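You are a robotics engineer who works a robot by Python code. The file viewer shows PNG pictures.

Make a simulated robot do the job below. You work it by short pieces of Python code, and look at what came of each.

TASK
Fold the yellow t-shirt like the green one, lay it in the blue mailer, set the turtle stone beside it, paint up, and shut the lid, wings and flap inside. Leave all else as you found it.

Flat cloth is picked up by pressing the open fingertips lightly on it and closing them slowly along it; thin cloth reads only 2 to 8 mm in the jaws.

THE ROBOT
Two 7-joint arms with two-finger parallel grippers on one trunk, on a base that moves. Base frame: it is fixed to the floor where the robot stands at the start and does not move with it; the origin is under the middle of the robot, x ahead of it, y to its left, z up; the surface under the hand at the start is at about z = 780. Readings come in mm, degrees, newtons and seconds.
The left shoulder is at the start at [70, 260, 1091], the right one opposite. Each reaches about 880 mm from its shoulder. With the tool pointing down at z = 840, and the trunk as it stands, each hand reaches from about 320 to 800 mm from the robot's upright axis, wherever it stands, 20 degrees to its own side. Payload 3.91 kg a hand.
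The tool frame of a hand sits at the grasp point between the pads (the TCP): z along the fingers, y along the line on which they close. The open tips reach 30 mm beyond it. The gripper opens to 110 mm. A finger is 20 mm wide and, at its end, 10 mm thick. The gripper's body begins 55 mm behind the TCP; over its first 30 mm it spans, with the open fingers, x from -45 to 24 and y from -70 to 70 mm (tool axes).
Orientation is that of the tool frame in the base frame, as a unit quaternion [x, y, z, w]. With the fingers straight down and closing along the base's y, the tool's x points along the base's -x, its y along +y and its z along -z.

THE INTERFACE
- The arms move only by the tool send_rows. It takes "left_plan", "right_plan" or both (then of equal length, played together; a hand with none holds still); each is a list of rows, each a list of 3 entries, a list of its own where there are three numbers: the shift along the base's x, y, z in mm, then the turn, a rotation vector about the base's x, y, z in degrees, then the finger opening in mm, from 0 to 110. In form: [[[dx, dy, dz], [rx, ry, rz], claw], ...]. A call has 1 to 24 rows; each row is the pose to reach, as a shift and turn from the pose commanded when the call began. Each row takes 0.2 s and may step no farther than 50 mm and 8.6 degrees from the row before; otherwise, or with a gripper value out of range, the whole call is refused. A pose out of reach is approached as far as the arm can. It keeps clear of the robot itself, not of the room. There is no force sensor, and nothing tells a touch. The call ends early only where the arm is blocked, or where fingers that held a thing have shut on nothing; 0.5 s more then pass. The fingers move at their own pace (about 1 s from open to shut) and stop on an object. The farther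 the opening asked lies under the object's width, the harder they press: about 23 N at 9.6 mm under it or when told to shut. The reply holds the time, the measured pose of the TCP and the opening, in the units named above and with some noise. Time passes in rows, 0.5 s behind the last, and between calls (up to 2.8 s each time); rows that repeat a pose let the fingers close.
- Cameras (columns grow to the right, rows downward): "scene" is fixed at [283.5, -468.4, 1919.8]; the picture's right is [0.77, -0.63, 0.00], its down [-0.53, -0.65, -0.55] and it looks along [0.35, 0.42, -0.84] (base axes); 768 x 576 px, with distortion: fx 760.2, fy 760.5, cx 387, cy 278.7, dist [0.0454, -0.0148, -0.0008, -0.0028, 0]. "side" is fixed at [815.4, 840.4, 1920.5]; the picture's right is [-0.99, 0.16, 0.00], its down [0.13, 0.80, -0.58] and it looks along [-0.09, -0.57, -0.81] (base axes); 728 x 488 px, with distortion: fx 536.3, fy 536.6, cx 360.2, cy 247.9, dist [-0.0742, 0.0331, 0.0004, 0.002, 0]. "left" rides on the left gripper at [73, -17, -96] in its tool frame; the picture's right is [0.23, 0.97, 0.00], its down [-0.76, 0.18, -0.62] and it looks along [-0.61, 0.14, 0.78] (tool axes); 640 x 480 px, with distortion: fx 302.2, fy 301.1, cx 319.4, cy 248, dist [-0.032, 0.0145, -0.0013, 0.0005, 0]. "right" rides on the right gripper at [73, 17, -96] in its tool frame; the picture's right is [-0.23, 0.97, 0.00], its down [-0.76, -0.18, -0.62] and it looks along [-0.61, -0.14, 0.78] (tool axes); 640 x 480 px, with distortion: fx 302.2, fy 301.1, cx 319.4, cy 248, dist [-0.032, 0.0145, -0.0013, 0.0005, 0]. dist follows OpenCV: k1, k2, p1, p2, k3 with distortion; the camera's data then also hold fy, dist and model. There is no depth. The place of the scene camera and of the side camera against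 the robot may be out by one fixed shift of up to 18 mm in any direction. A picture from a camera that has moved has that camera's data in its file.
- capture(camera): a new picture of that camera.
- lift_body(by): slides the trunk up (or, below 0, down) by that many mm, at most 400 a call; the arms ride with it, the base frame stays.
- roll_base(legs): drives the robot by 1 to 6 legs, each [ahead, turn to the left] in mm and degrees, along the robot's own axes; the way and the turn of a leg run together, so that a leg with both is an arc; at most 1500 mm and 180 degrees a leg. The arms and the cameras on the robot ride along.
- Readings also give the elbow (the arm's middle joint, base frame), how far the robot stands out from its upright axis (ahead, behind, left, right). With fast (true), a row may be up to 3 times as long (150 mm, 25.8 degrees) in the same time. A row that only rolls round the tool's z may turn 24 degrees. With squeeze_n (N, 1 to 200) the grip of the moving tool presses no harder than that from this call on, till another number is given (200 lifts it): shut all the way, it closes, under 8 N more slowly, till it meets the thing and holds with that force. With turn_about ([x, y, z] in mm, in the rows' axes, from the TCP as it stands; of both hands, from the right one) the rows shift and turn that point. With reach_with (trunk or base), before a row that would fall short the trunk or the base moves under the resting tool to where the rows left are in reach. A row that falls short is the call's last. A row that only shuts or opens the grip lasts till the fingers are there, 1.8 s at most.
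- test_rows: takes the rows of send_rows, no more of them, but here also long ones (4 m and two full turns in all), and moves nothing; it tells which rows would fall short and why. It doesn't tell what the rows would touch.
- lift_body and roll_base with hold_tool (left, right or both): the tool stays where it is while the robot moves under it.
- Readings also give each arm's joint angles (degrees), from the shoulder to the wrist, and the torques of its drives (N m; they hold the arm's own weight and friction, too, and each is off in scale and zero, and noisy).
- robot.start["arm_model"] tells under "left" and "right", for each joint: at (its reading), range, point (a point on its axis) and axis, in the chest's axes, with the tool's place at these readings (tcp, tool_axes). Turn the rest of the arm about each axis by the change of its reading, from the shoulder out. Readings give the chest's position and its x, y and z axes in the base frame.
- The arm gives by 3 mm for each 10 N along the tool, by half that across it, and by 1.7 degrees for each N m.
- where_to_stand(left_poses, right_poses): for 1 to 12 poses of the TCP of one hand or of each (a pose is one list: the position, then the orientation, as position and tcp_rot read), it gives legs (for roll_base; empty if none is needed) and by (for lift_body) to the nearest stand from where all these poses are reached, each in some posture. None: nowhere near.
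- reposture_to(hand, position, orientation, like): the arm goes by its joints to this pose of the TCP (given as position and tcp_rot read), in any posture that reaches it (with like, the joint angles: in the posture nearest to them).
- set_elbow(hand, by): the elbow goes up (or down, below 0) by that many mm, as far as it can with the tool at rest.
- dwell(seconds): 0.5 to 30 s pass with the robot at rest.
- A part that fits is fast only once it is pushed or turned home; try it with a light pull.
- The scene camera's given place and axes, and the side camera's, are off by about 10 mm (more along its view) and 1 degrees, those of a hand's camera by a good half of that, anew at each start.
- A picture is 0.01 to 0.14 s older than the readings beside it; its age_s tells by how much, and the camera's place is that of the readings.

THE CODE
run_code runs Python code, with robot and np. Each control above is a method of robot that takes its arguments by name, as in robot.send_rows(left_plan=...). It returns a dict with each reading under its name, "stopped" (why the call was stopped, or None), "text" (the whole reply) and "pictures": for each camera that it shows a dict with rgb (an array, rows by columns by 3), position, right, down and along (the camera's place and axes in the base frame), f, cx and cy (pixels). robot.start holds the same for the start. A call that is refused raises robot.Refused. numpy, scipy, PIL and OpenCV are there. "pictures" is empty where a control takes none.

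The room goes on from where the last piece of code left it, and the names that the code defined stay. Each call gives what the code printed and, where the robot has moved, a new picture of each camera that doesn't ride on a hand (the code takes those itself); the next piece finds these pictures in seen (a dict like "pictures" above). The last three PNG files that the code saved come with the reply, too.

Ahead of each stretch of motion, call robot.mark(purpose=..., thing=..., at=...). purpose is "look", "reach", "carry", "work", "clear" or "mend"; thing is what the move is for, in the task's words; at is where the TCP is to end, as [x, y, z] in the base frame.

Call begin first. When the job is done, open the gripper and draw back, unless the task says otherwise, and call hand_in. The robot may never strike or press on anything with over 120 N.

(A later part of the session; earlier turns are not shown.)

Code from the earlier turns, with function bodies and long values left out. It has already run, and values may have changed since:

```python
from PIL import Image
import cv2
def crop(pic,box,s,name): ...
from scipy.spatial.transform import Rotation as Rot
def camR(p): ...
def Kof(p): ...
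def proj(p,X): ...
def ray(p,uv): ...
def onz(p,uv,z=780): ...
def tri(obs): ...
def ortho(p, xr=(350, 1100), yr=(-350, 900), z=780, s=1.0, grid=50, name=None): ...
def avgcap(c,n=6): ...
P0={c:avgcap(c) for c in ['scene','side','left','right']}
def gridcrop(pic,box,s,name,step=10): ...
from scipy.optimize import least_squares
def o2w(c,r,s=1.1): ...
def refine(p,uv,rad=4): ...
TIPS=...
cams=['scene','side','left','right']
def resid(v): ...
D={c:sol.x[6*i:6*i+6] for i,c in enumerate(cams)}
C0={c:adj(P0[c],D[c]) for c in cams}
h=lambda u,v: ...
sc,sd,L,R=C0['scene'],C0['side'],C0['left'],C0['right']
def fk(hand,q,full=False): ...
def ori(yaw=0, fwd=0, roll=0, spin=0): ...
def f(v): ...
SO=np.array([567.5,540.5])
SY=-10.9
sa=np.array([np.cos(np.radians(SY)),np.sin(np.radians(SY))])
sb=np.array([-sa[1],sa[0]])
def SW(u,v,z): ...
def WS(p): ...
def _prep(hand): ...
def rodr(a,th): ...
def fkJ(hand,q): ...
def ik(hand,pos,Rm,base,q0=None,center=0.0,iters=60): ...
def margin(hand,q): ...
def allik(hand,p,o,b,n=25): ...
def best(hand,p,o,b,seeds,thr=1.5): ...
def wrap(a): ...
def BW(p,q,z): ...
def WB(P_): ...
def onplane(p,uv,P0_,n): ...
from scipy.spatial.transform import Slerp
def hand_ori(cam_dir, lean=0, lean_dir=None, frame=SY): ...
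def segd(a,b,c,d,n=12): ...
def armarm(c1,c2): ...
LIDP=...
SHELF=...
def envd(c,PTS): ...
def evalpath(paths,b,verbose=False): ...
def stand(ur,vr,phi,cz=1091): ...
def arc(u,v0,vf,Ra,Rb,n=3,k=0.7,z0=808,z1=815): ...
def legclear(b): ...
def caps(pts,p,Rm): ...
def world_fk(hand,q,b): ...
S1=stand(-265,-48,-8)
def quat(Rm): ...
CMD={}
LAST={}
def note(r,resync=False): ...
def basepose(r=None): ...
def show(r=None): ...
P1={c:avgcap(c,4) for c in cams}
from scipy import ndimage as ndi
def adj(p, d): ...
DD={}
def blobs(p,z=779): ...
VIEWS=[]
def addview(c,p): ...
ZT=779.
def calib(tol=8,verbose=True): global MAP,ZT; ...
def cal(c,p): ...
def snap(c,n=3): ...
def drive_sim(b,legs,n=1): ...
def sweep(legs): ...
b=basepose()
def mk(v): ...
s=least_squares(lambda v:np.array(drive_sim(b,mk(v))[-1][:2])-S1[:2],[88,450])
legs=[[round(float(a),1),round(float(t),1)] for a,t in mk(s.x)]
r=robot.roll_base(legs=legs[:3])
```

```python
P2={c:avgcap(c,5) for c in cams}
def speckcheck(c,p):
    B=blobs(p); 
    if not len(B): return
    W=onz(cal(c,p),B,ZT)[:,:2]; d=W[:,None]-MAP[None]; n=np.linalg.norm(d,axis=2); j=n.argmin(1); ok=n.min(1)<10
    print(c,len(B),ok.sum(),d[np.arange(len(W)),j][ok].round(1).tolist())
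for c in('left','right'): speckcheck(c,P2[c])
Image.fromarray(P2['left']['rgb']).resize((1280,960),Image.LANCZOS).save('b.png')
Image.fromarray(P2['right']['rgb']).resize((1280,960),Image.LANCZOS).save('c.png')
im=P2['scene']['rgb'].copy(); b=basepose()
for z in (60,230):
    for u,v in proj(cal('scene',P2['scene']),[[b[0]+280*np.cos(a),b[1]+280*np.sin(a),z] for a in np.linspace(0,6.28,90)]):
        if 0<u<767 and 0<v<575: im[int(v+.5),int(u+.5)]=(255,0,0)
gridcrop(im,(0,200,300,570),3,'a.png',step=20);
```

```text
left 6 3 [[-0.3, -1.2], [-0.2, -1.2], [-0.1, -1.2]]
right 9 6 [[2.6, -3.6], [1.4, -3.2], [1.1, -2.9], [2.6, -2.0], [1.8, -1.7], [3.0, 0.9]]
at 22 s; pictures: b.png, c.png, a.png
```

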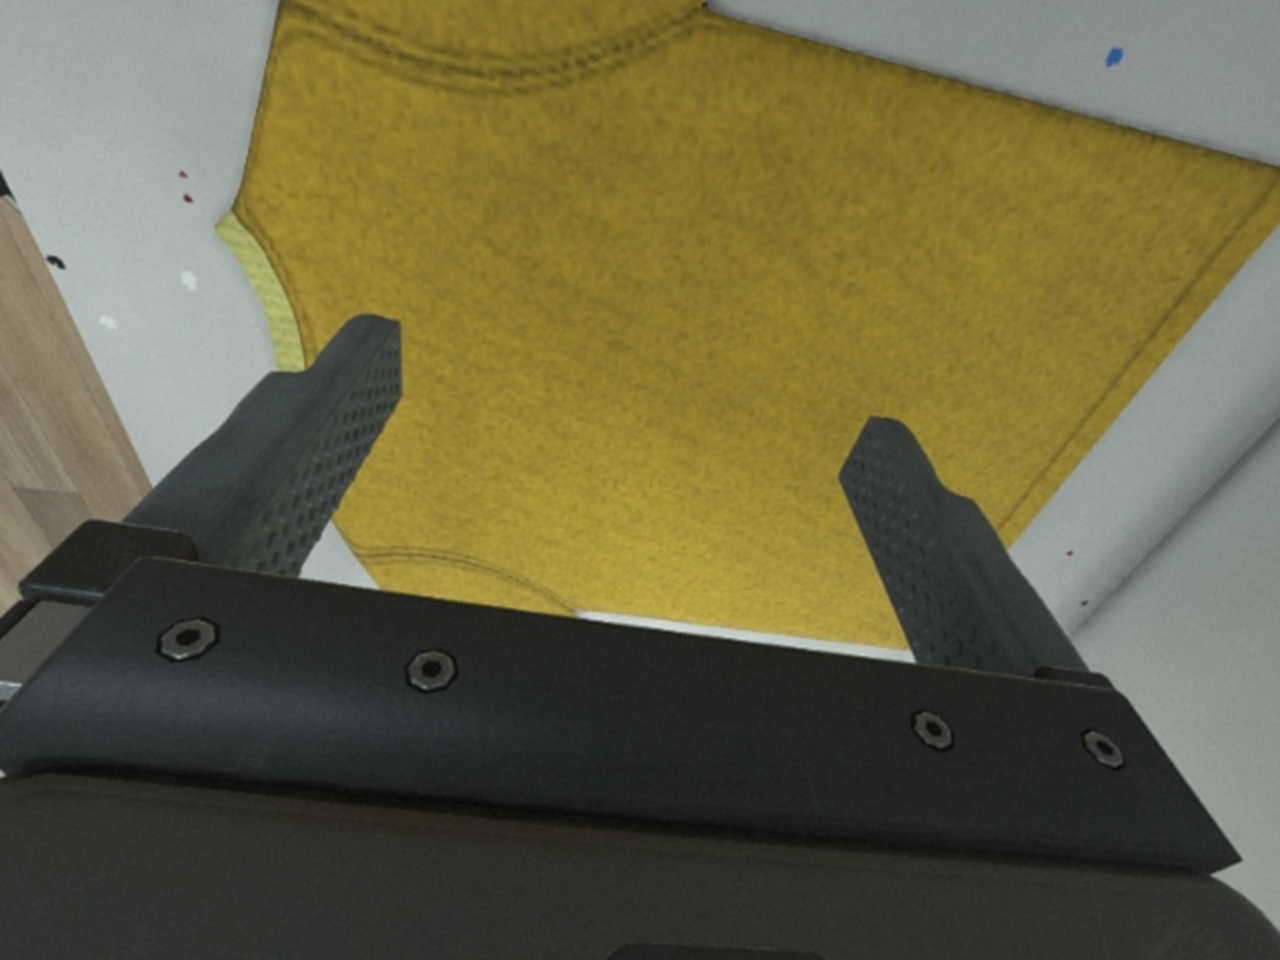

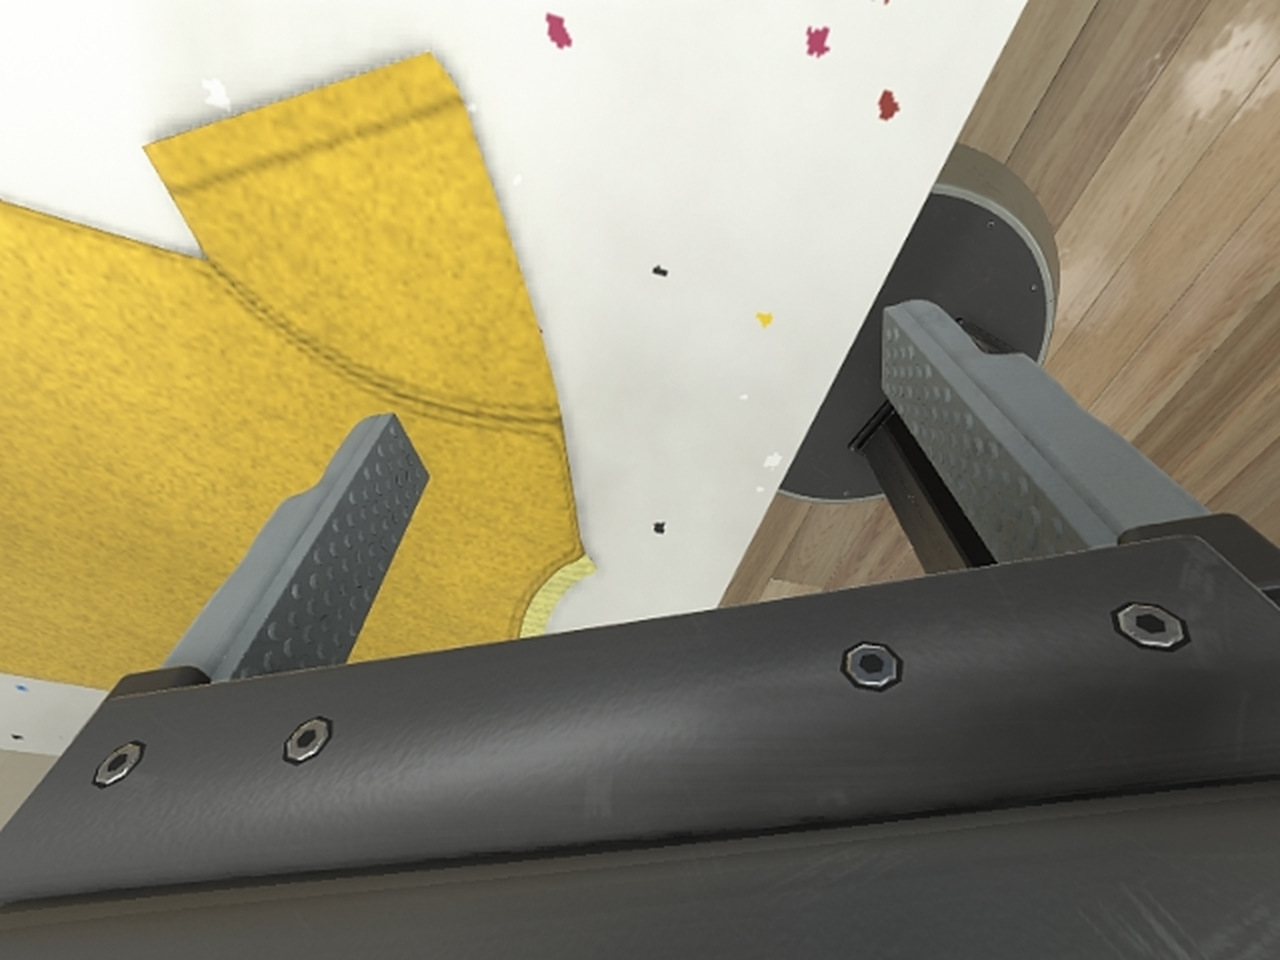

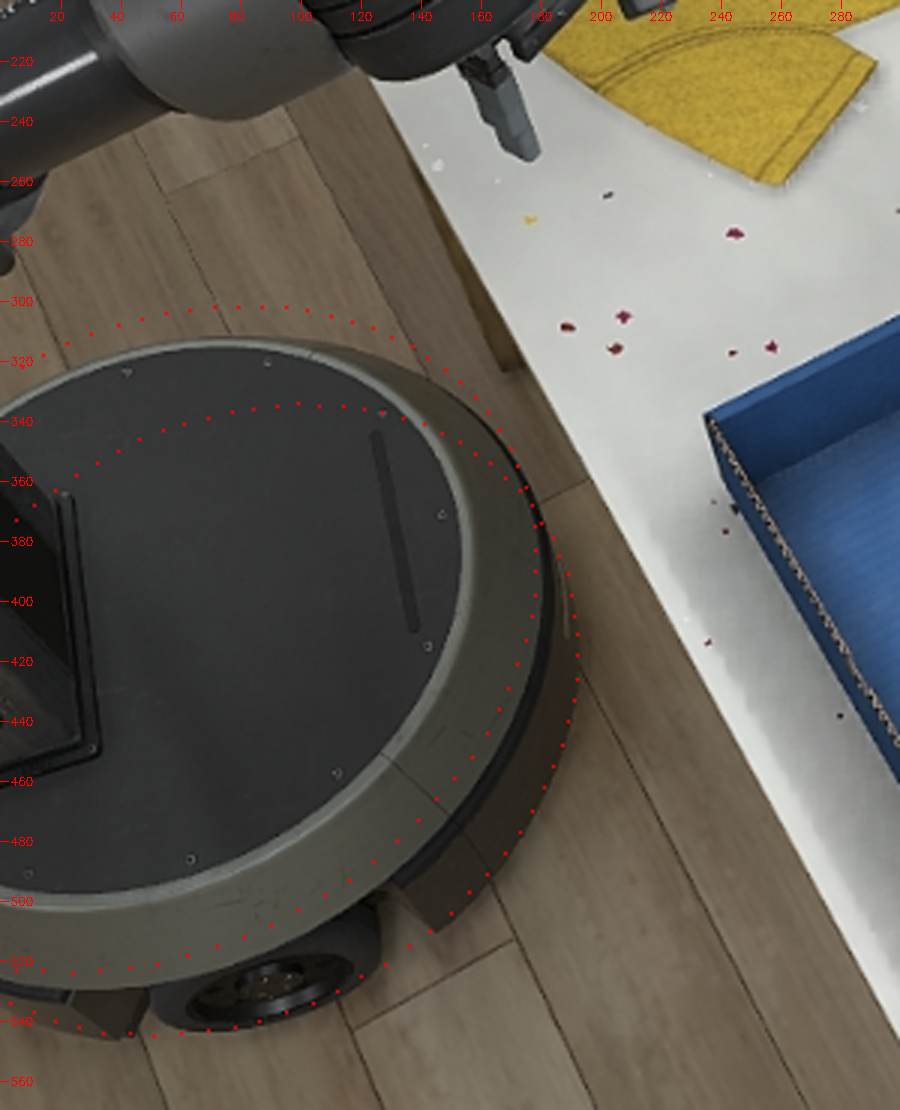

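```python
for c in cams: addview(c,P2[c])
calib(8,False); calib(6)
r=robot.roll_base(legs=[[110,0]]); note(r,True); show(); print(legclear(basepose()))
P3={c:avgcap(c,4) for c in ('left','right')}
for c in P3: addview(c,P3[c])
calib(6)
def sortho(p,ur=(-60,500),vr=(-300,300),z=782,s=2,name=None,grid=50,marks=()):
    us=np.arange(ur[1],ur[0],-1/s); vs=np.arange(vr[1],vr[0],-1/s); V,U=np.meshgrid(vs,us)
    X=SO+U.ravel()[:,None]*sa+V.ravel()[:,None]*sb
    uv=proj(p,np.c_[X,np.full(len(X),z)]).astype(np.float32)
    im=np.ascontiguousarray(cv2.remap(p['rgb'],uv[:,0].reshape(U.shape),uv[:,1].reshape(U.shape),cv2.INTER_CUBIC)); ov=im.copy()
    for u in range(int(np.ceil(ur[0]/grid))*grid,ur[1]+1,grid): r_=int(round((ur[1]-u)*s)); cv2.line(ov,(0,r_),(im.shape[1],r_),(255,0,0),1)
    for v in range(int(np.ceil(vr[0]/grid))*grid,vr[1]+1,grid): c_=int(round((vr[1]-v)*s)); cv2.line(ov,(c_,0),(c_,im.shape[0]),(255,0,0),1)
    im=cv2.addWeighted(im,0.8,ov,0.2,0)
    for u in range(int(np.ceil(ur[0]/grid))*grid,ur[1]+1,grid): cv2.putText(im,str(u),(2,int((ur[1]-u)*s)-2),0,0.4,(255,0,0),1)
    for v in range(int(np.ceil(vr[0]/grid))*grid,vr[1]+1,grid): cv2.putText(im,str(v),(int((vr[1]-v)*s)+2,12),0,0.4,(255,0,0),1)
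    for u,v in marks: cv2.drawMarker(im,(int((vr[1]-v)*s),int((ur[1]-u)*s)),(0,0,255),cv2.MARKER_CROSS,10,1)
    if name: Image.fromarray(im).save(name)
    return im
sortho(cal('scene',P0['scene']),name='a.png'); sortho(cal('right',P3['right']),name='b.png'); sortho(cal('left',P3['left']),name='c.png');
```

```text
groups 23 {2: 15, 3: 15, 5: 9, 9: 10, 0: 14, 1: 16, 8: 16, 11: 9, 4: 13, 10: 3, 6: 1} ZT 779.1 +- 1.59 rms 0.27
scene [8.7, 4.87, 6.77, 0.38, 1.0, -0.29]
side [-4.42, 7.99, 14.37, -0.85, 0.14, -0.44]
left [-0.24, 1.03, -0.66, -0.68, -0.02, 0.6]
right [0.31, 1.96, 6.03, 0.08, 0.31, -0.04]
[[ 0.   0.2  0.1 -0.  -0.   0. ]
 [-0.   0.1  0.2 -0.   0.   0. ]
 [-0.1 -0.1 -0.1  0.  -0.  -0. ]
 [ 0.1 -0.1 -0.   0.   0.   0. ]
 [ 0.  -0.1 -0.1  0.   0.  -0. ]]
t 24.1 stopped None base [ 297.7  548.8  -19.6 1091.8]
left [863.9 559.3 960.3] dev [0. 0. 0.] [0. 0. 0.] w 110.0 q [ 125.   23. -122.  102.  -67.   28.   84.] elb [778.0, 782.0, 1284.0] tq [21.38, -0.91, 6.8, -2.84, 0.01, -0.12, -0.26]
right [659.5 282.  924.9] dev [0. 0. 0.] [0. 0. 0.] w 110.0 q [ 123.   18. -115.  123.  -62.   19.   63.] elb [545.0, 90.0, 1282.0] tq [21.99, 1.22, 7.23, -2.73, 0.06, -0.13, 0.13]
30
groups 24 {2: 15, 3: 15, 5: 10, 9: 10, 0: 14, 4: 13, 1: 16, 10: 3, 8: 16, 11: 9, 13: 7, 6: 1, 12: 1} ZT 779.1 +- 1.55 rms 0.26
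scene [8.8, 4.78, 6.84, 0.38, 1.0, -0.3]
side [-4.33, 8.03, 14.47, -0.85, 0.13, -0.44]
left [-0.2, 0.9, -0.68, -0.71, -0.02, 0.59]
right [0.41, 2.24, 6.16, 0.12, 0.28, -0.05]
[[ 0.   0.2  0.2 -0.  -0.   0. ]
 [-0.1 -0.1 -0.2  0.  -0.  -0. ]
 [ 0.  -0.1  0.   0.   0.   0. ]
 [ 0.   0.1  0.1  0.   0.  -0. ]
 [-0.1  0.1  0.1 -0.  -0.   0. ]
 [ 0.1 -0.1 -0.1  0.   0.  -0. ]
 [ 0.1  0.  -0.  -0.   0.  -0. ]]
at 24 s; pictures: scene, side, a.png, b.png, c.png
```

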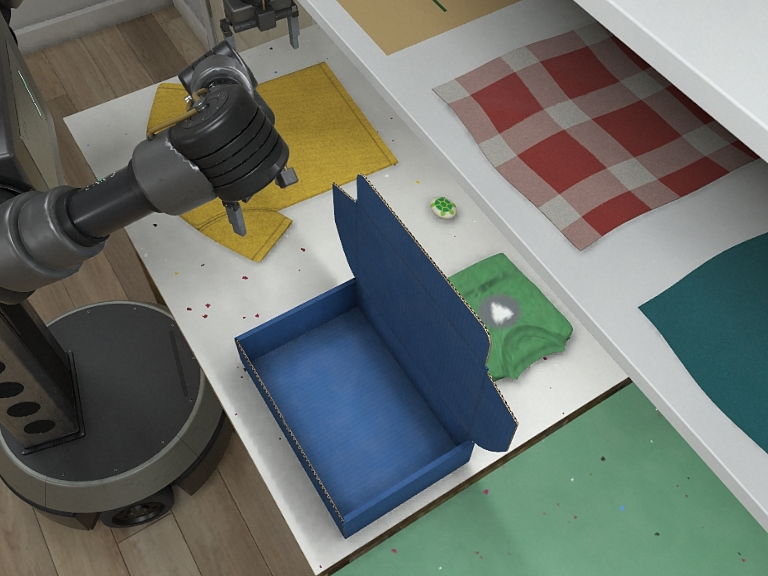

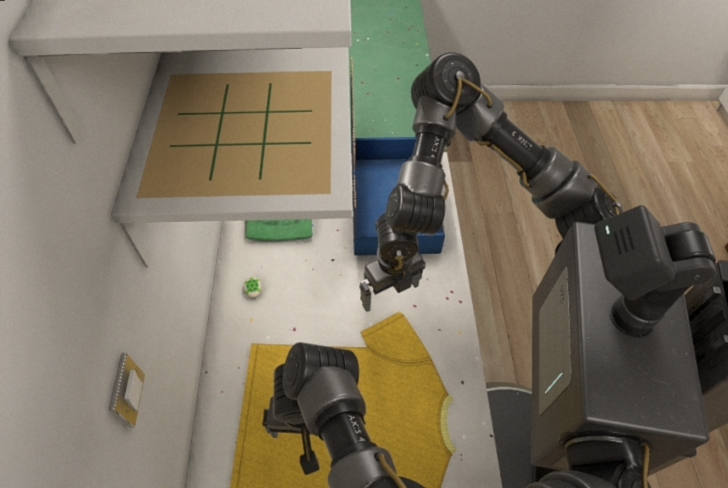

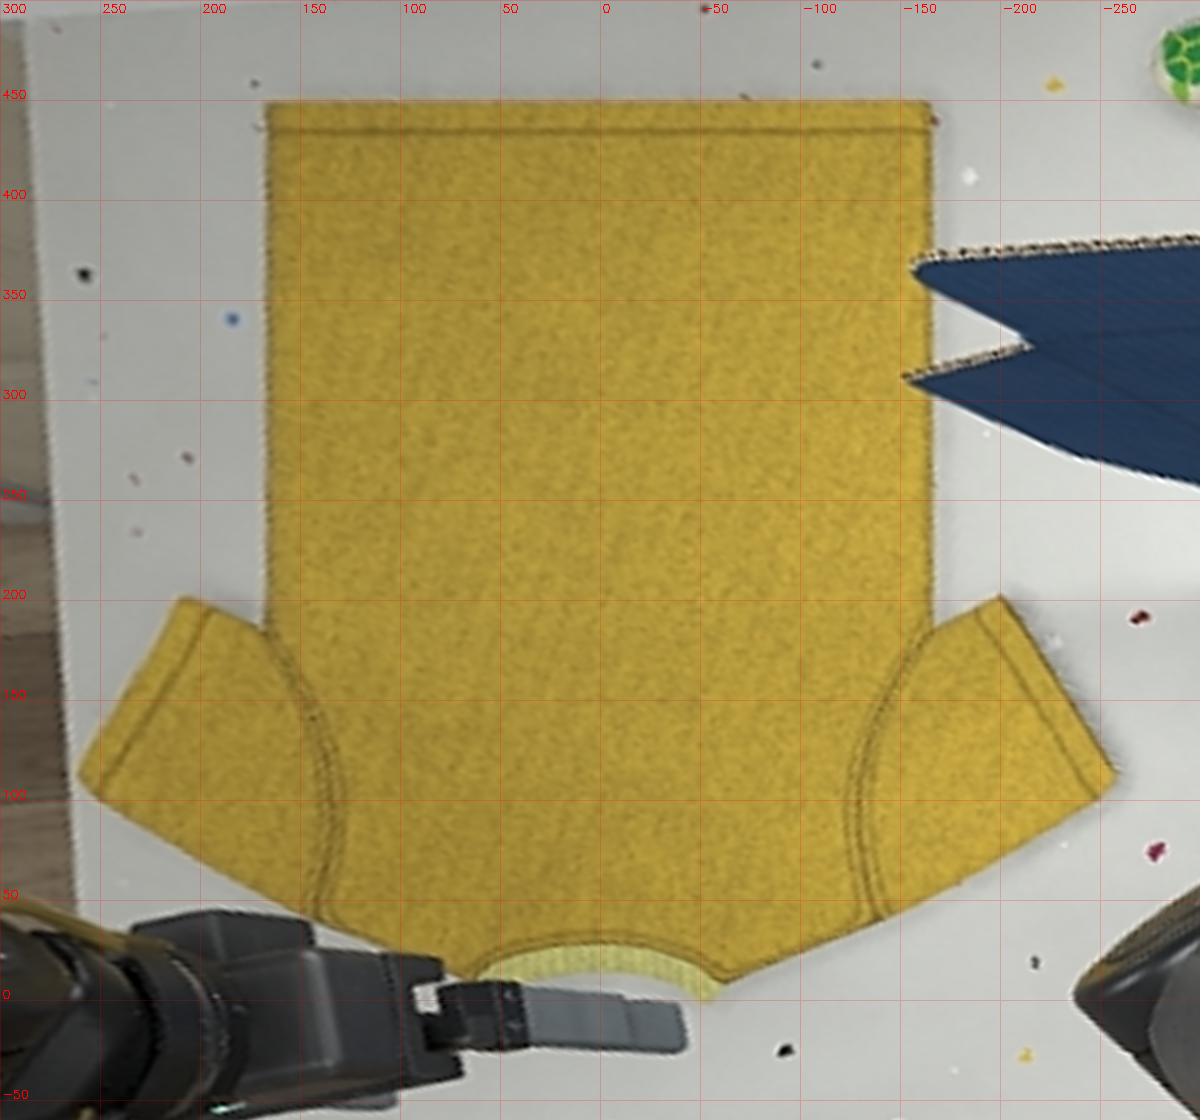

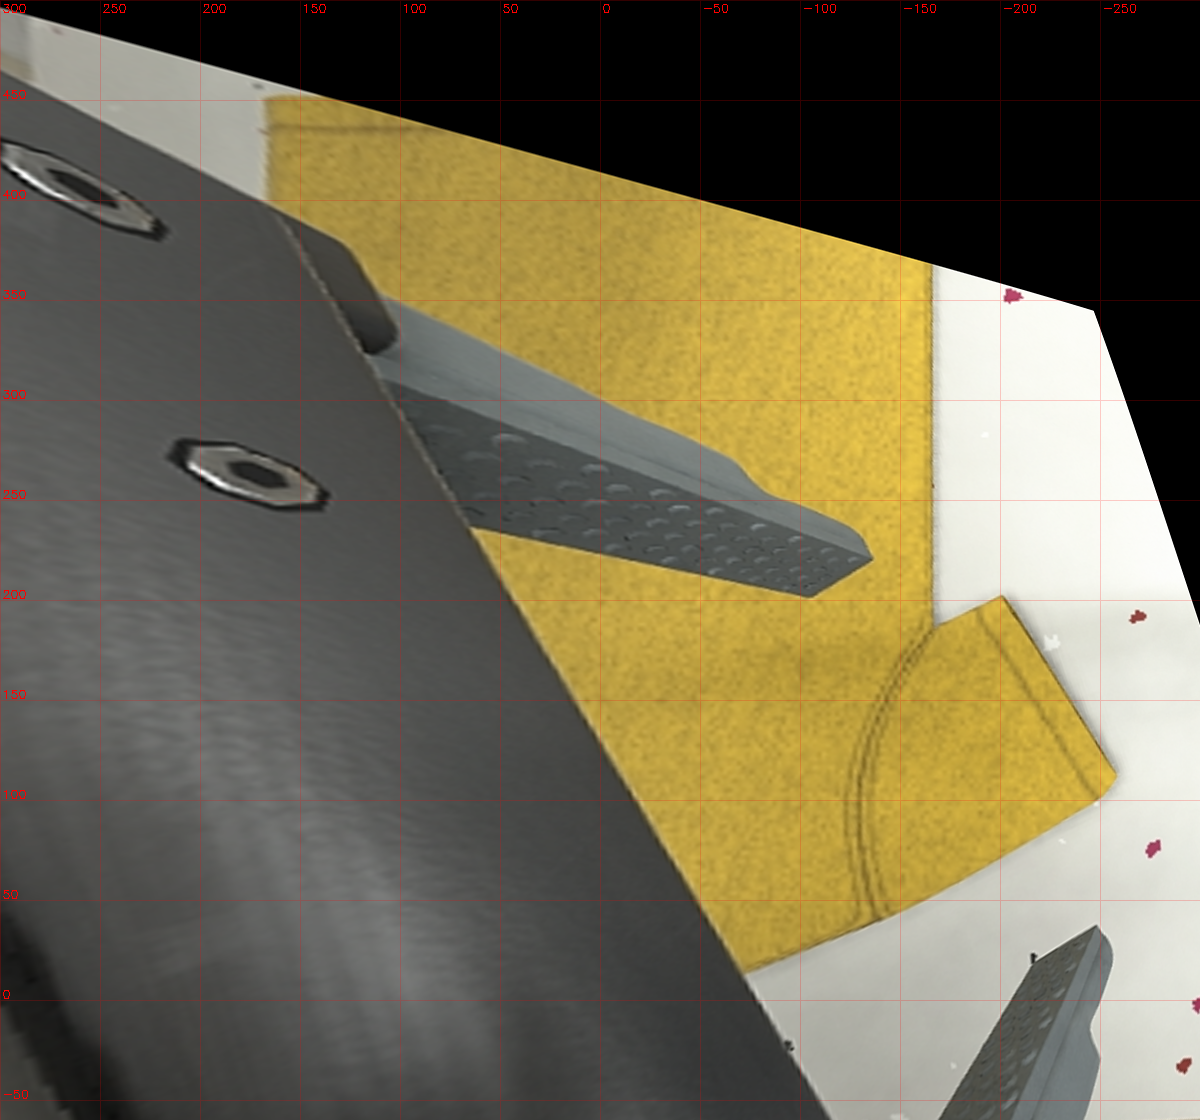

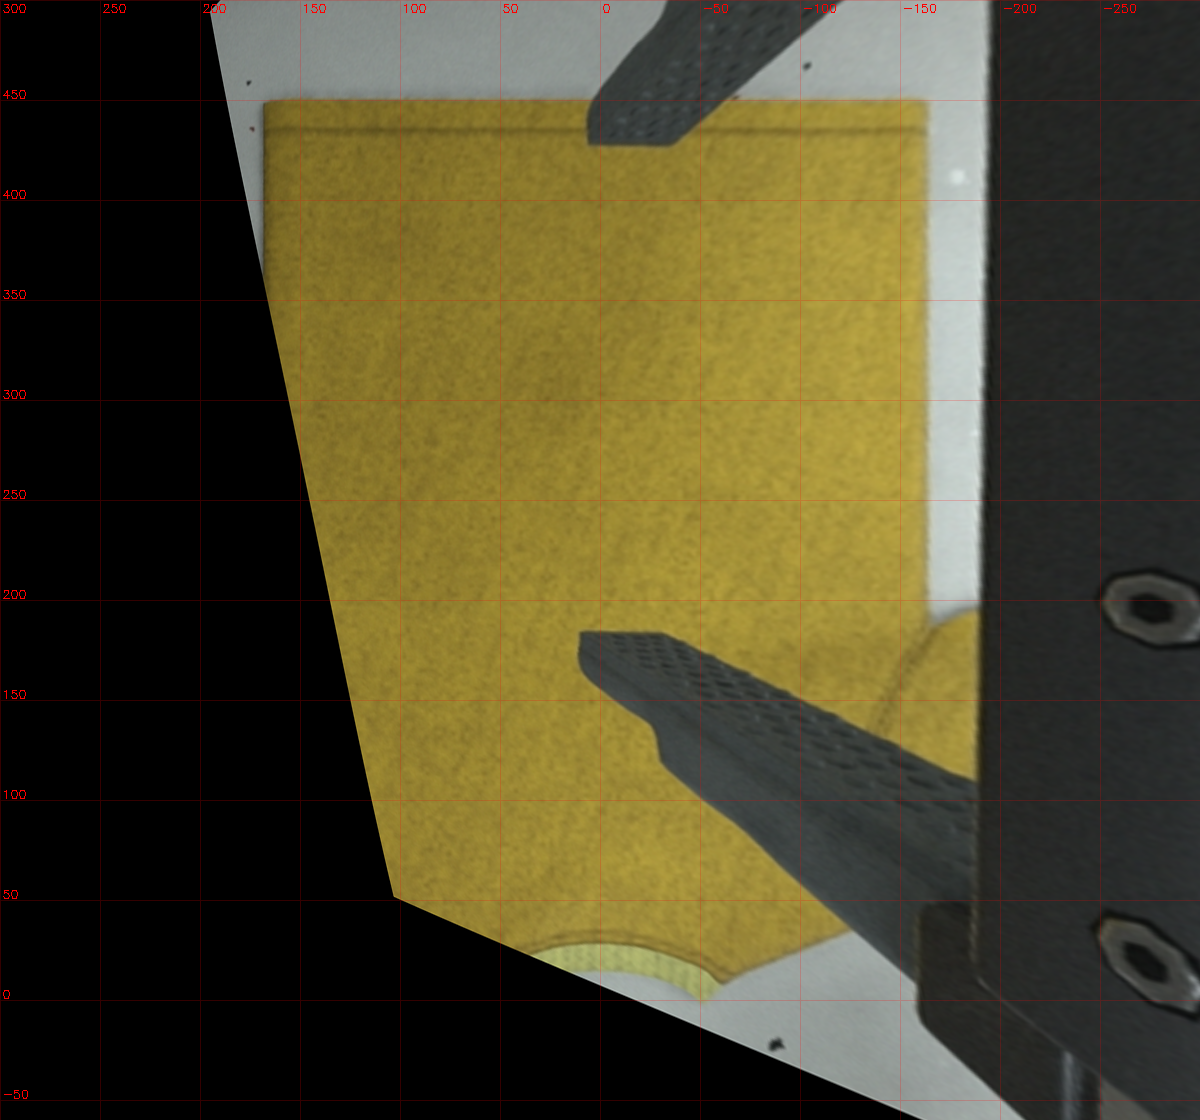

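```python
from scipy.interpolate import PchipInterpolator, CubicSpline
def tip(p,Rm): return np.asarray(p,float)-30*Rm[:,2]     # TCP for a fingertip-centre place
def lowtip(xy,zlow,Rm,w=0):
    dz=10*abs(Rm[2,0])+(w/2+10)*abs(Rm[2,1])
    return tip([xy[0],xy[1],zlow+dz],Rm)
def ease(t,a=1,b=1):
    # cubic with end speeds zero where a,b=1
    v0=1-a; v1=1-b
    return (t**3-2*t**2+t)*v0+(-2*t**3+3*t**2)+(t**3-t**2)*v1
def path(hand,keys,n=None,vmax=36,wmax=6.5,start=None,a=1,b=1):
    st=start or CMD[hand]; K=[tuple(st)]
    for k in keys: K.append((np.asarray(k[0],float) if k[0] is not None else K[-1][0],k[1] if k[1] is not None else K[-1][1],k[2] if k[2] is not None else K[-1][2]))
    Ps=np.array([k[0] for k in K]); Rs=Rot.from_matrix([k[1] for k in K]); Ws=np.array([k[2] for k in K],float)
    dl=np.linalg.norm(np.diff(Ps,axis=0),axis=1); da=np.degrees((Rs[1:]*Rs[:-1].inv()).magnitude())
    seg=np.maximum(np.maximum(dl/vmax,da/wmax),np.maximum(abs(np.diff(Ws))/20,0.3)); T=np.r_[0,np.cumsum(seg)]
    if n is None: n=int(np.ceil(T[-1]*1.25))+1
    t=np.arange(1,n+1)/n; s=np.clip((0.5*ease(t,a,b)+0.5*t)*T[-1],0,T[-1]); s[-1]=T[-1]
    Pi=PchipInterpolator(T,Ps)(s) if len(K)>2 else Ps[0]+(Ps[1]-Ps[0])*(s/T[-1])[:,None]
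    Ri=Slerp(T,Rs)(s).as_matrix(); Wi=np.interp(s,T,Ws)
    return [(p,r_,float(w)) for p,r_,w in zip(Pi,Ri,Wi)]
def both(lk,rk,**kw):
    n=kw.pop('n',None) or max(len(path('left',lk,**kw)),len(path('right',rk,**kw)))
    return dict(left=path('left',lk,n,**kw),right=path('right',rk,n,**kw))
def torows(hand,rows):
    p0,R0_,_=CMD[hand]
    return [[np.round(p-p0,2).tolist(),np.round(np.degrees(Rot.from_matrix(Rm@R0_.T).as_rotvec()),3).tolist(),round(float(w),1)] for p,Rm,w in rows]
def steps(hand,rows):
    K=[CMD[hand]]+list(rows)
    return max(np.linalg.norm(a[0]-b[0]) for a,b in zip(K,K[1:])),max(np.degrees(Rot.from_matrix(a[1]@b[1].T).magnitude()) for a,b in zip(K,K[1:]))
def simulate(plan,b=None,verbose=False):
    b=b or basepose(); C={}; out={}
    for hd in('left','right'):
        q=np.array(LAST[hd+'_joint angles'],float); rows=plan.get(hd); C[hd]=[]; ms=[]; j7=[]
        if rows is None:
            p,A,pts=world_fk(hd,q,b); C[hd]=[caps(pts,p,A)]*len(list(plan.values())[0]); continue
        for p,Rm,w in rows:
            q,e,pts=ik(hd,p,Rm,b,q,center=3,iters=30); ms.append(min(margin(hd,q),q[3]-15) if e<1.5 else -e); C[hd].append(caps(pts,p,Rm)); j7.append(q[6])
            if verbose: print(hd,p.round(0),q.round(0),round(e,1),pts[3].round(0))
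        out[hd]=dict(n=len(rows),step=np.round(steps(hd,rows),1).tolist(),margin=int(min(ms)),j7=(int(min(j7)),int(max(j7))),lid=int(min(envd(c,LIDP) for c in C[hd])),shelf=int(min(envd(c,SHELF) for c in C[hd])))
    out['aa']=int(min(armarm(a,b_) for a,b_ in zip(C['left'],C['right']))); return out
def test(plan):
    r=robot.test_rows(**{hd+'_plan':torows(hd,rows[:24]) for hd,rows in plan.items()}); return r['text']
def play(plan,**kw):
    n=len(list(plan.values())[0]); k=int(np.ceil(n/24)); cuts=np.linspace(0,n,k+1).round().astype(int)
    for i,j in zip(cuts,cuts[1:]):
        r=robot.send_rows(**{hd+'_plan':torows(hd,rows[i:j]) for hd,rows in plan.items()},**kw); note(r)
        for hd,rows in plan.items(): CMD[hd]=[rows[j-1][0].copy(),rows[j-1][1].copy(),rows[j-1][2]]
        if r['stopped']:
            print('STOPPED',r['stopped']); print(r['text']); show(); 
            for hd in plan: note(r,hd)
            return r
    show(); return r
RRp=hand_ori(-57.6); pRp=lowtip(SW(151,-220,0),780,RRp)
RLp=hand_ori(90,15,90); pLp=lowtip(SW(408,-158,0),780,RLp)
up=np.array([0,0,1.])
plan=both([(pLp+up*45,RLp,38),(pLp,RLp,38)],[(pRp+up*45,RRp,38),(pRp,RRp,38)],n=14)
print(simulate(plan)); print(test(plan))
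```

```text
{'left': {'n': 14, 'step': [34.0, 1.5], 'margin': 11, 'j7': (69, 83), 'lid': 223, 'shelf': 68}, 'right': {'n': 14, 'step': [12.0, 0.1], 'margin': 21, 'j7': (59, 62), 'lid': 43, 'shelf': 71}, 'aa': 106}
every row is in reach
at 24 s; pictures: scene, side
```

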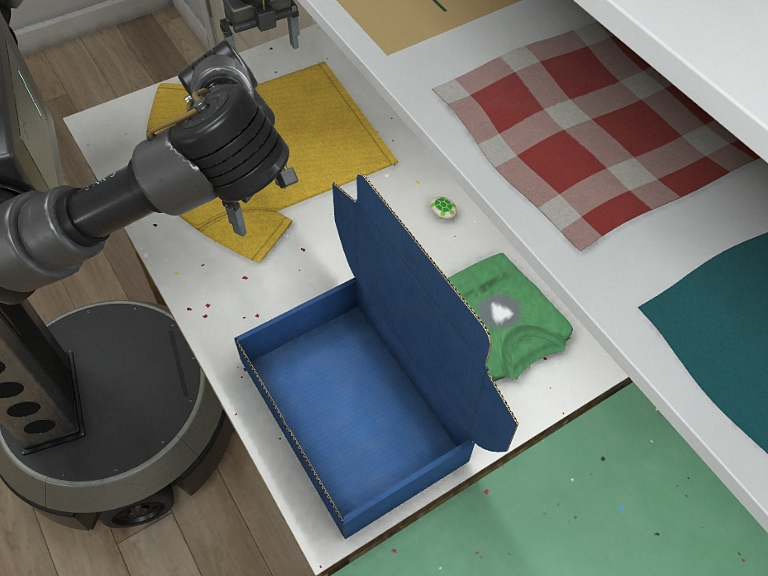

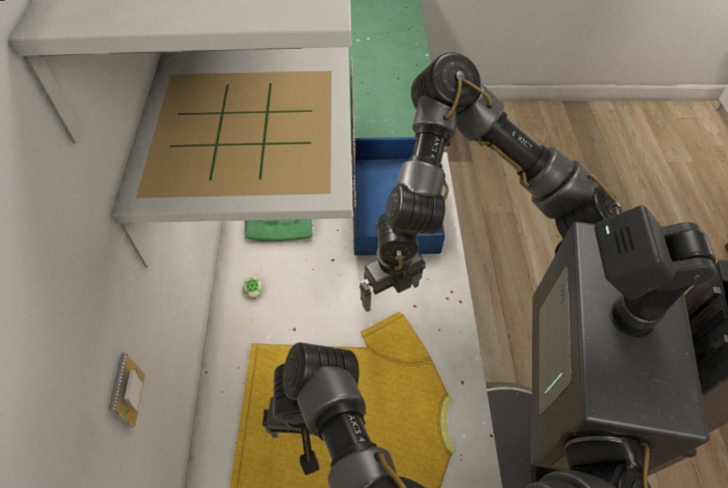

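```python
def land(hand,p,Rm,w,n,hover=45,via=()):
    rows=path(hand,list(via)+[(p+up*hover,Rm,w),(p+up*7,Rm,w)],n,b=0.6)
    return rows+[(p+up*2.5,Rm,w),(p,Rm,w)]
plan=dict(left=land('left',pLp,RLp,38,13),right=land('right',pRp,RRp,38,13))
robot.mark(purpose='reach',thing='yellow t-shirt',at=pRp.tolist())
play(plan)
def hands(s=1.25,names=('left','right'),name='h.png'):
    global H
    H={c:snap(c,2) for c in names}
    Image.fromarray(np.hstack([cv2.resize(H[c]['rgb'][:380],None,fx=s,fy=s,interpolation=cv2.INTER_CUBIC) for c in names])).save(name)
hands()
```

```text
t 27.6 stopped None base [ 297.2  548.7  -19.6 1091.7]
left [940.  315.3 813.3] dev [ 0.3 -0.5  1.7] [-0.2 -0.3 -0. ] w 38.0 q [  96.  -11. -130.   37.  -50.   41.   73.] elb [764.0, 556.0, 1110.0] tq [25.23, 1.03, 3.18, -3.26, 0.18, 0.0, -0.28]
right [674.8 295.8 812.4] dev [ 0.6 -0.1  2.4] [-0.2  0.1  0.3] w 37.8 q [ 109.   12. -121.  117.  -58.    5.   60.] elb [598.0, 108.0, 1198.0] tq [21.39, 0.51, 5.98, -0.97, 0.31, 0.0, 0.11]
at 28 s; pictures: scene, side, h.png
```

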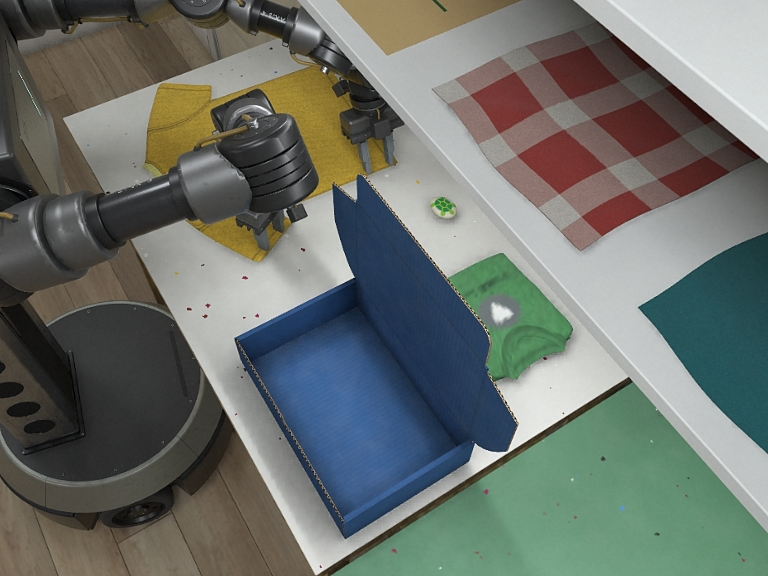

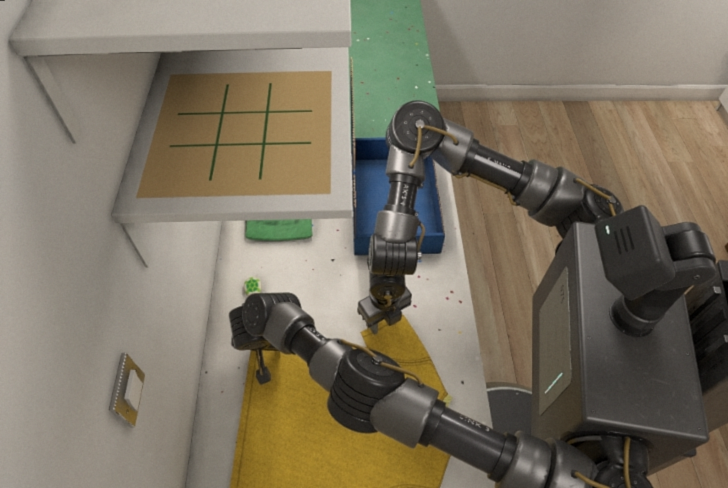

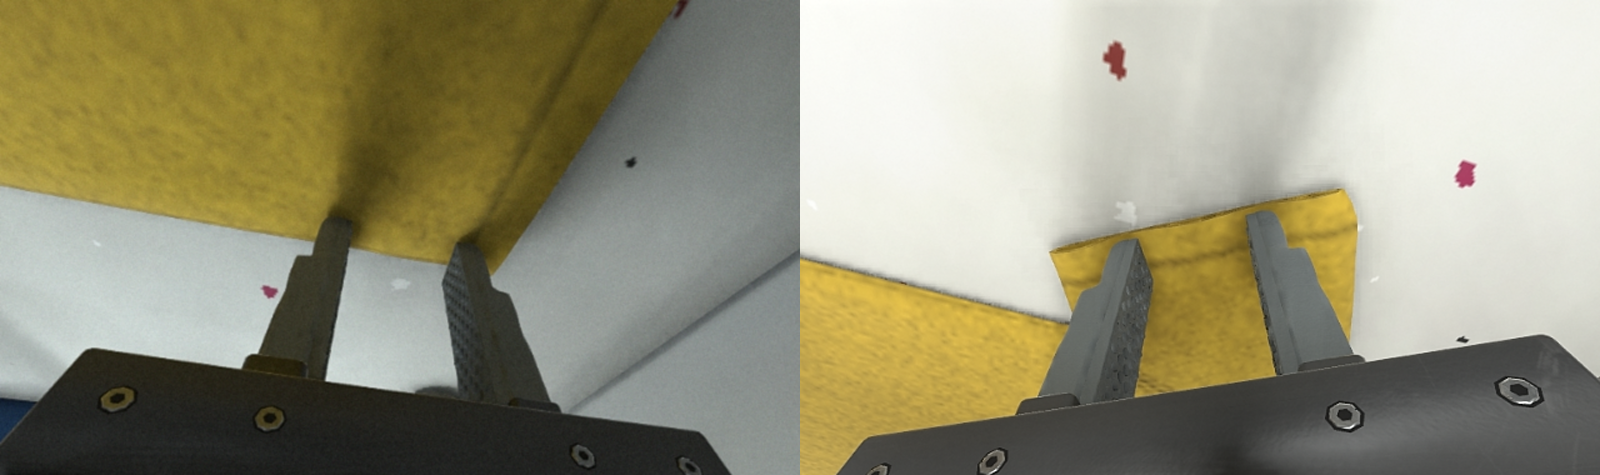

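```python
def closing(hand,w0=None,step=4.2,shift=None):
    p,Rm,w=CMD[hand]; n=int(np.ceil(w/step)); ws=np.linspace(w,0,n+1)[1:]
    shift=np.zeros(3) if shift is None else shift
    rows=[(p+shift*(1-x/w),Rm,float(x)) for x in ws]
    return rows+[rows[-1]]
robot.mark(purpose='work',thing='yellow t-shirt',at=pRp.tolist())
play(dict(left=closing('left'),right=closing('right')))
hands()
```

```text
t 37.0 stopped None base [ 297.3  548.6  -19.6 1091.6]
left [939.5 315.3 813.4] dev [-0.2 -0.5  1.8] [-0.1 -0.  -0.1] w 4.4 q [  96.  -11. -130.   37.  -50.   42.   73.] elb [764.0, 556.0, 1110.0] tq [25.21, 0.93, 3.04, -3.58, 0.24, -0.11, -0.3]
right [674.8 296.4 812.5] dev [0.6 0.5 2.5] [-0.4  0.  -0.2] w 4.8 q [ 109.   12. -121.  117.  -59.    5.   60.] elb [599.0, 110.0, 1198.0] tq [20.29, 0.51, 5.91, -0.86, 0.26, 0.07, 0.03]
at 37 s; pictures: scene, side, h.png
```

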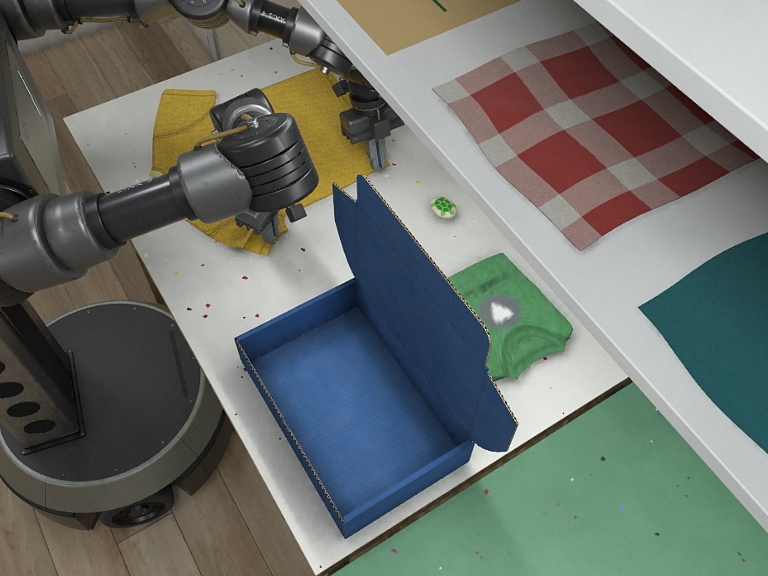

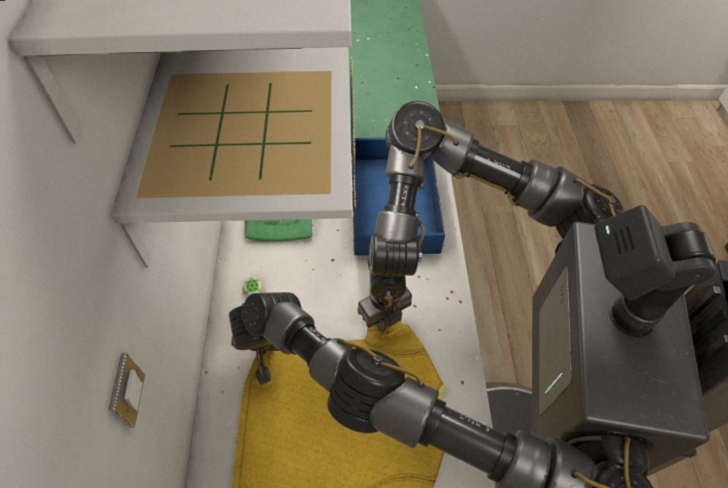

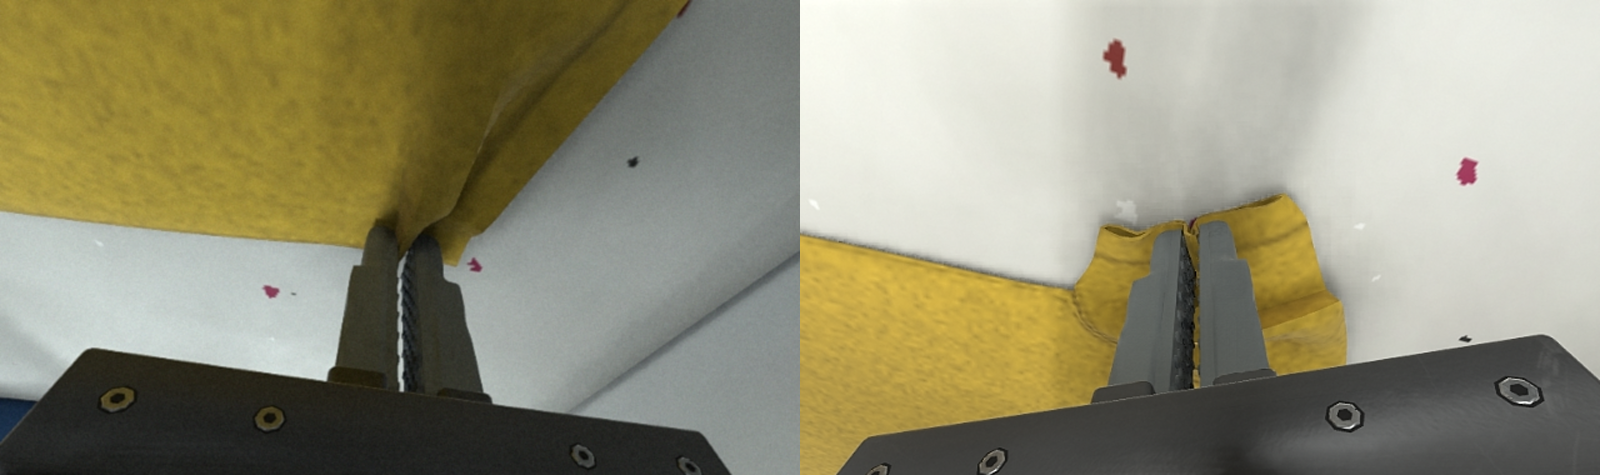

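```python
def fixed(n=3):
    global sc,sd
    sc=snap('scene',n); sd=snap('side',n)
def maps(z=783,ur=(-60,520),vr=(-300,300),s=1.4,name='m.png',cams_=None,marks=()):
    fixed(); ims=[sortho(p,ur,vr,z,s,marks=marks) for p in (cams_ or (sc,sd))]; Image.fromarray(np.hstack(ims)).save(name)
maps()
Image.fromarray(np.hstack([sortho(H[c],(-60,520),(-300,300),783,1.4) for c in('left','right')])).save('a.png')
```

```text
at 37 s; pictures: m.png, a.png
```

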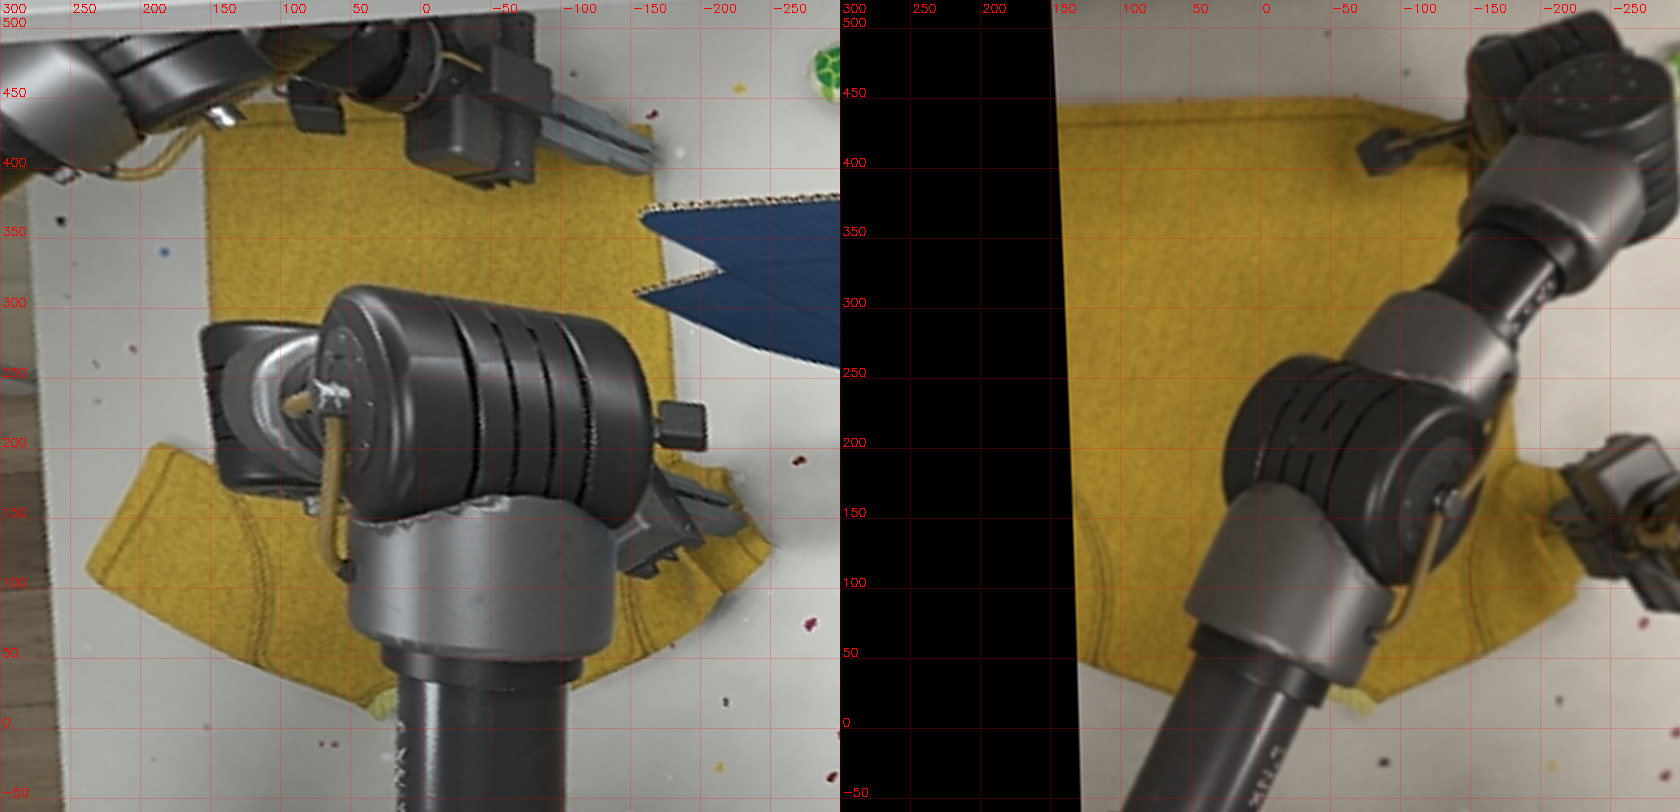

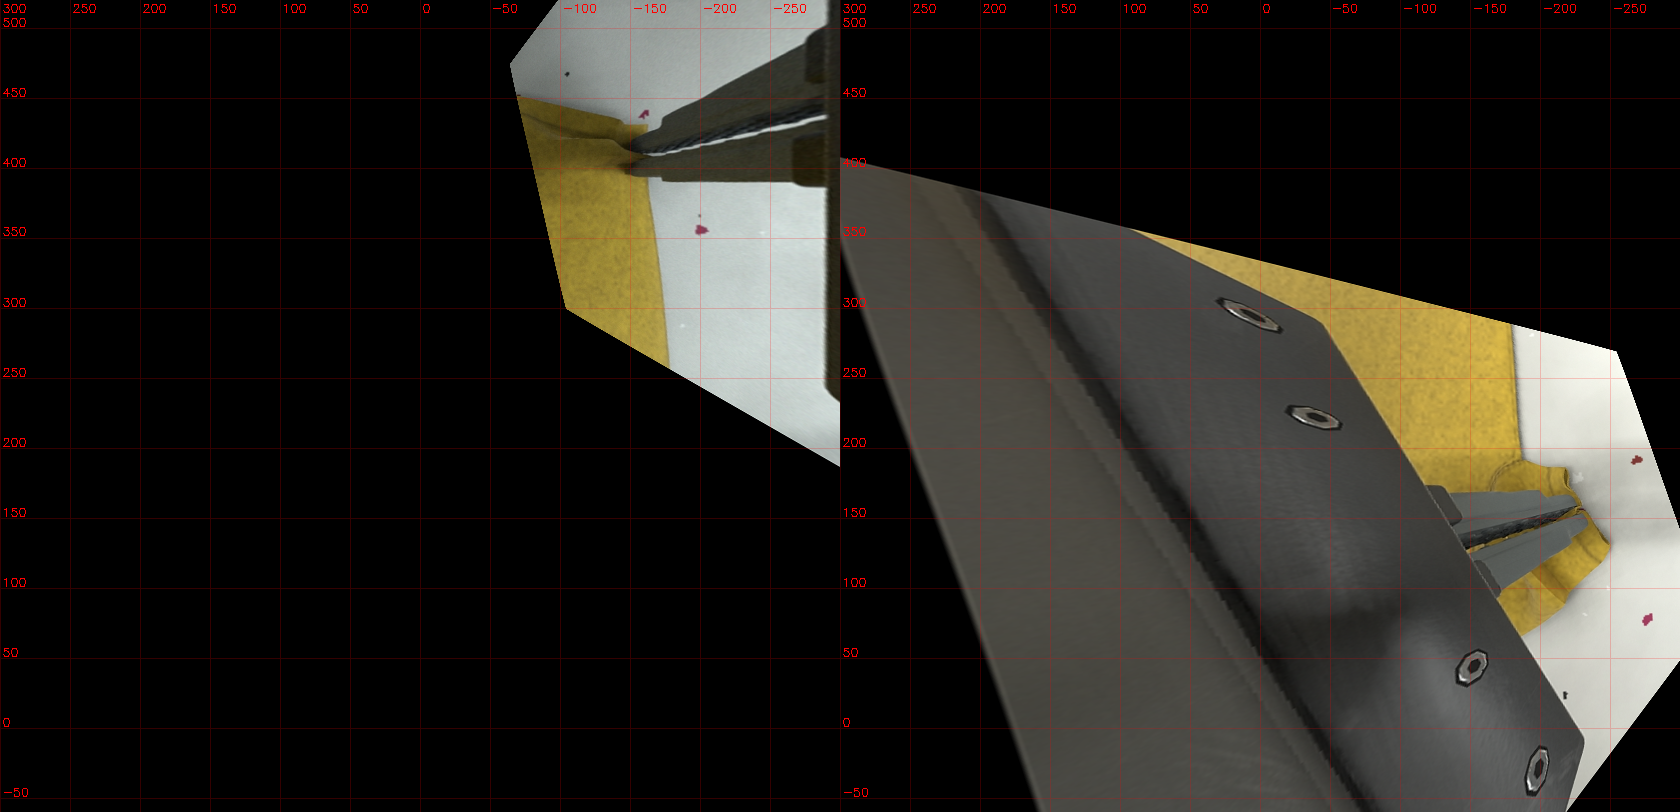

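```python
def setframe(o,ang):
    global SO,SY,sa,sb
    SO=np.array(o[:2],float); SY=ang; sa=np.array([np.cos(np.radians(SY)),np.sin(np.radians(SY))]); sb=np.array([-sa[1],sa[0]])
FR0=(SO.copy(),SY)
setframe(SW(8,-24,0),-9.2)
def ho(cam_dir,lean=0,lean_dir=0): return hand_ori(cam_dir,lean,lean_dir,frame=SY)
def tipof(hand): p,Rm,_=CMD[hand]; return p+30*Rm[:,2]
def foldrows(hand,end,Rend,hgt,n,w=0):
    t0=tipof(hand); sl=Slerp([0,1],Rot.from_matrix([CMD[hand][1],Rend])); rows=[]
    for k in range(1,n+1):
        t=k/n; s=0.6*t+0.4*ease(t); th=np.pi*s; c=(1-np.cos(th))/2
        p=t0+(end-t0)*c+up*hgt*np.sin(th); Rm=sl(min(1,max(0,(s-0.05)/0.9))).as_matrix(); rows.append((tip(p,Rm),Rm,w))
    return rows
print(WS(tipof('left')),WS(tipof('right')))
plan=dict(left=foldrows('left',SW(392,-44,799),ho(90,35,90),44,20),right=foldrows('right',SW(143,21,797),ho(-120,8,-90),96,20))
print(simulate(plan)); print(test(plan))
print([int(np.linalg.norm(a[0]+30*a[1][:,2]-b[0]-30*b[1][:,2])) for a,b in zip(plan['left'],plan['right'])])
```

```text
[ 395.8 -145.8] [ 137.1 -200.2]
{'left': {'n': 20, 'step': [10.4, 1.3], 'margin': 11, 'j7': (63, 71), 'lid': 228, 'shelf': 154}, 'right': {'n': 20, 'step': [20.7, 4.1], 'margin': 11, 'j7': (60, 130), 'lid': 52, 'shelf': 47}, 'aa': 85}
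every row is in reach
[264, 264, 263, 263, 262, 261, 261, 260, 259, 258, 258, 257, 257, 257, 257, 257, 257, 257, 257, 257]
at 37 s; pictures: scene, side
```

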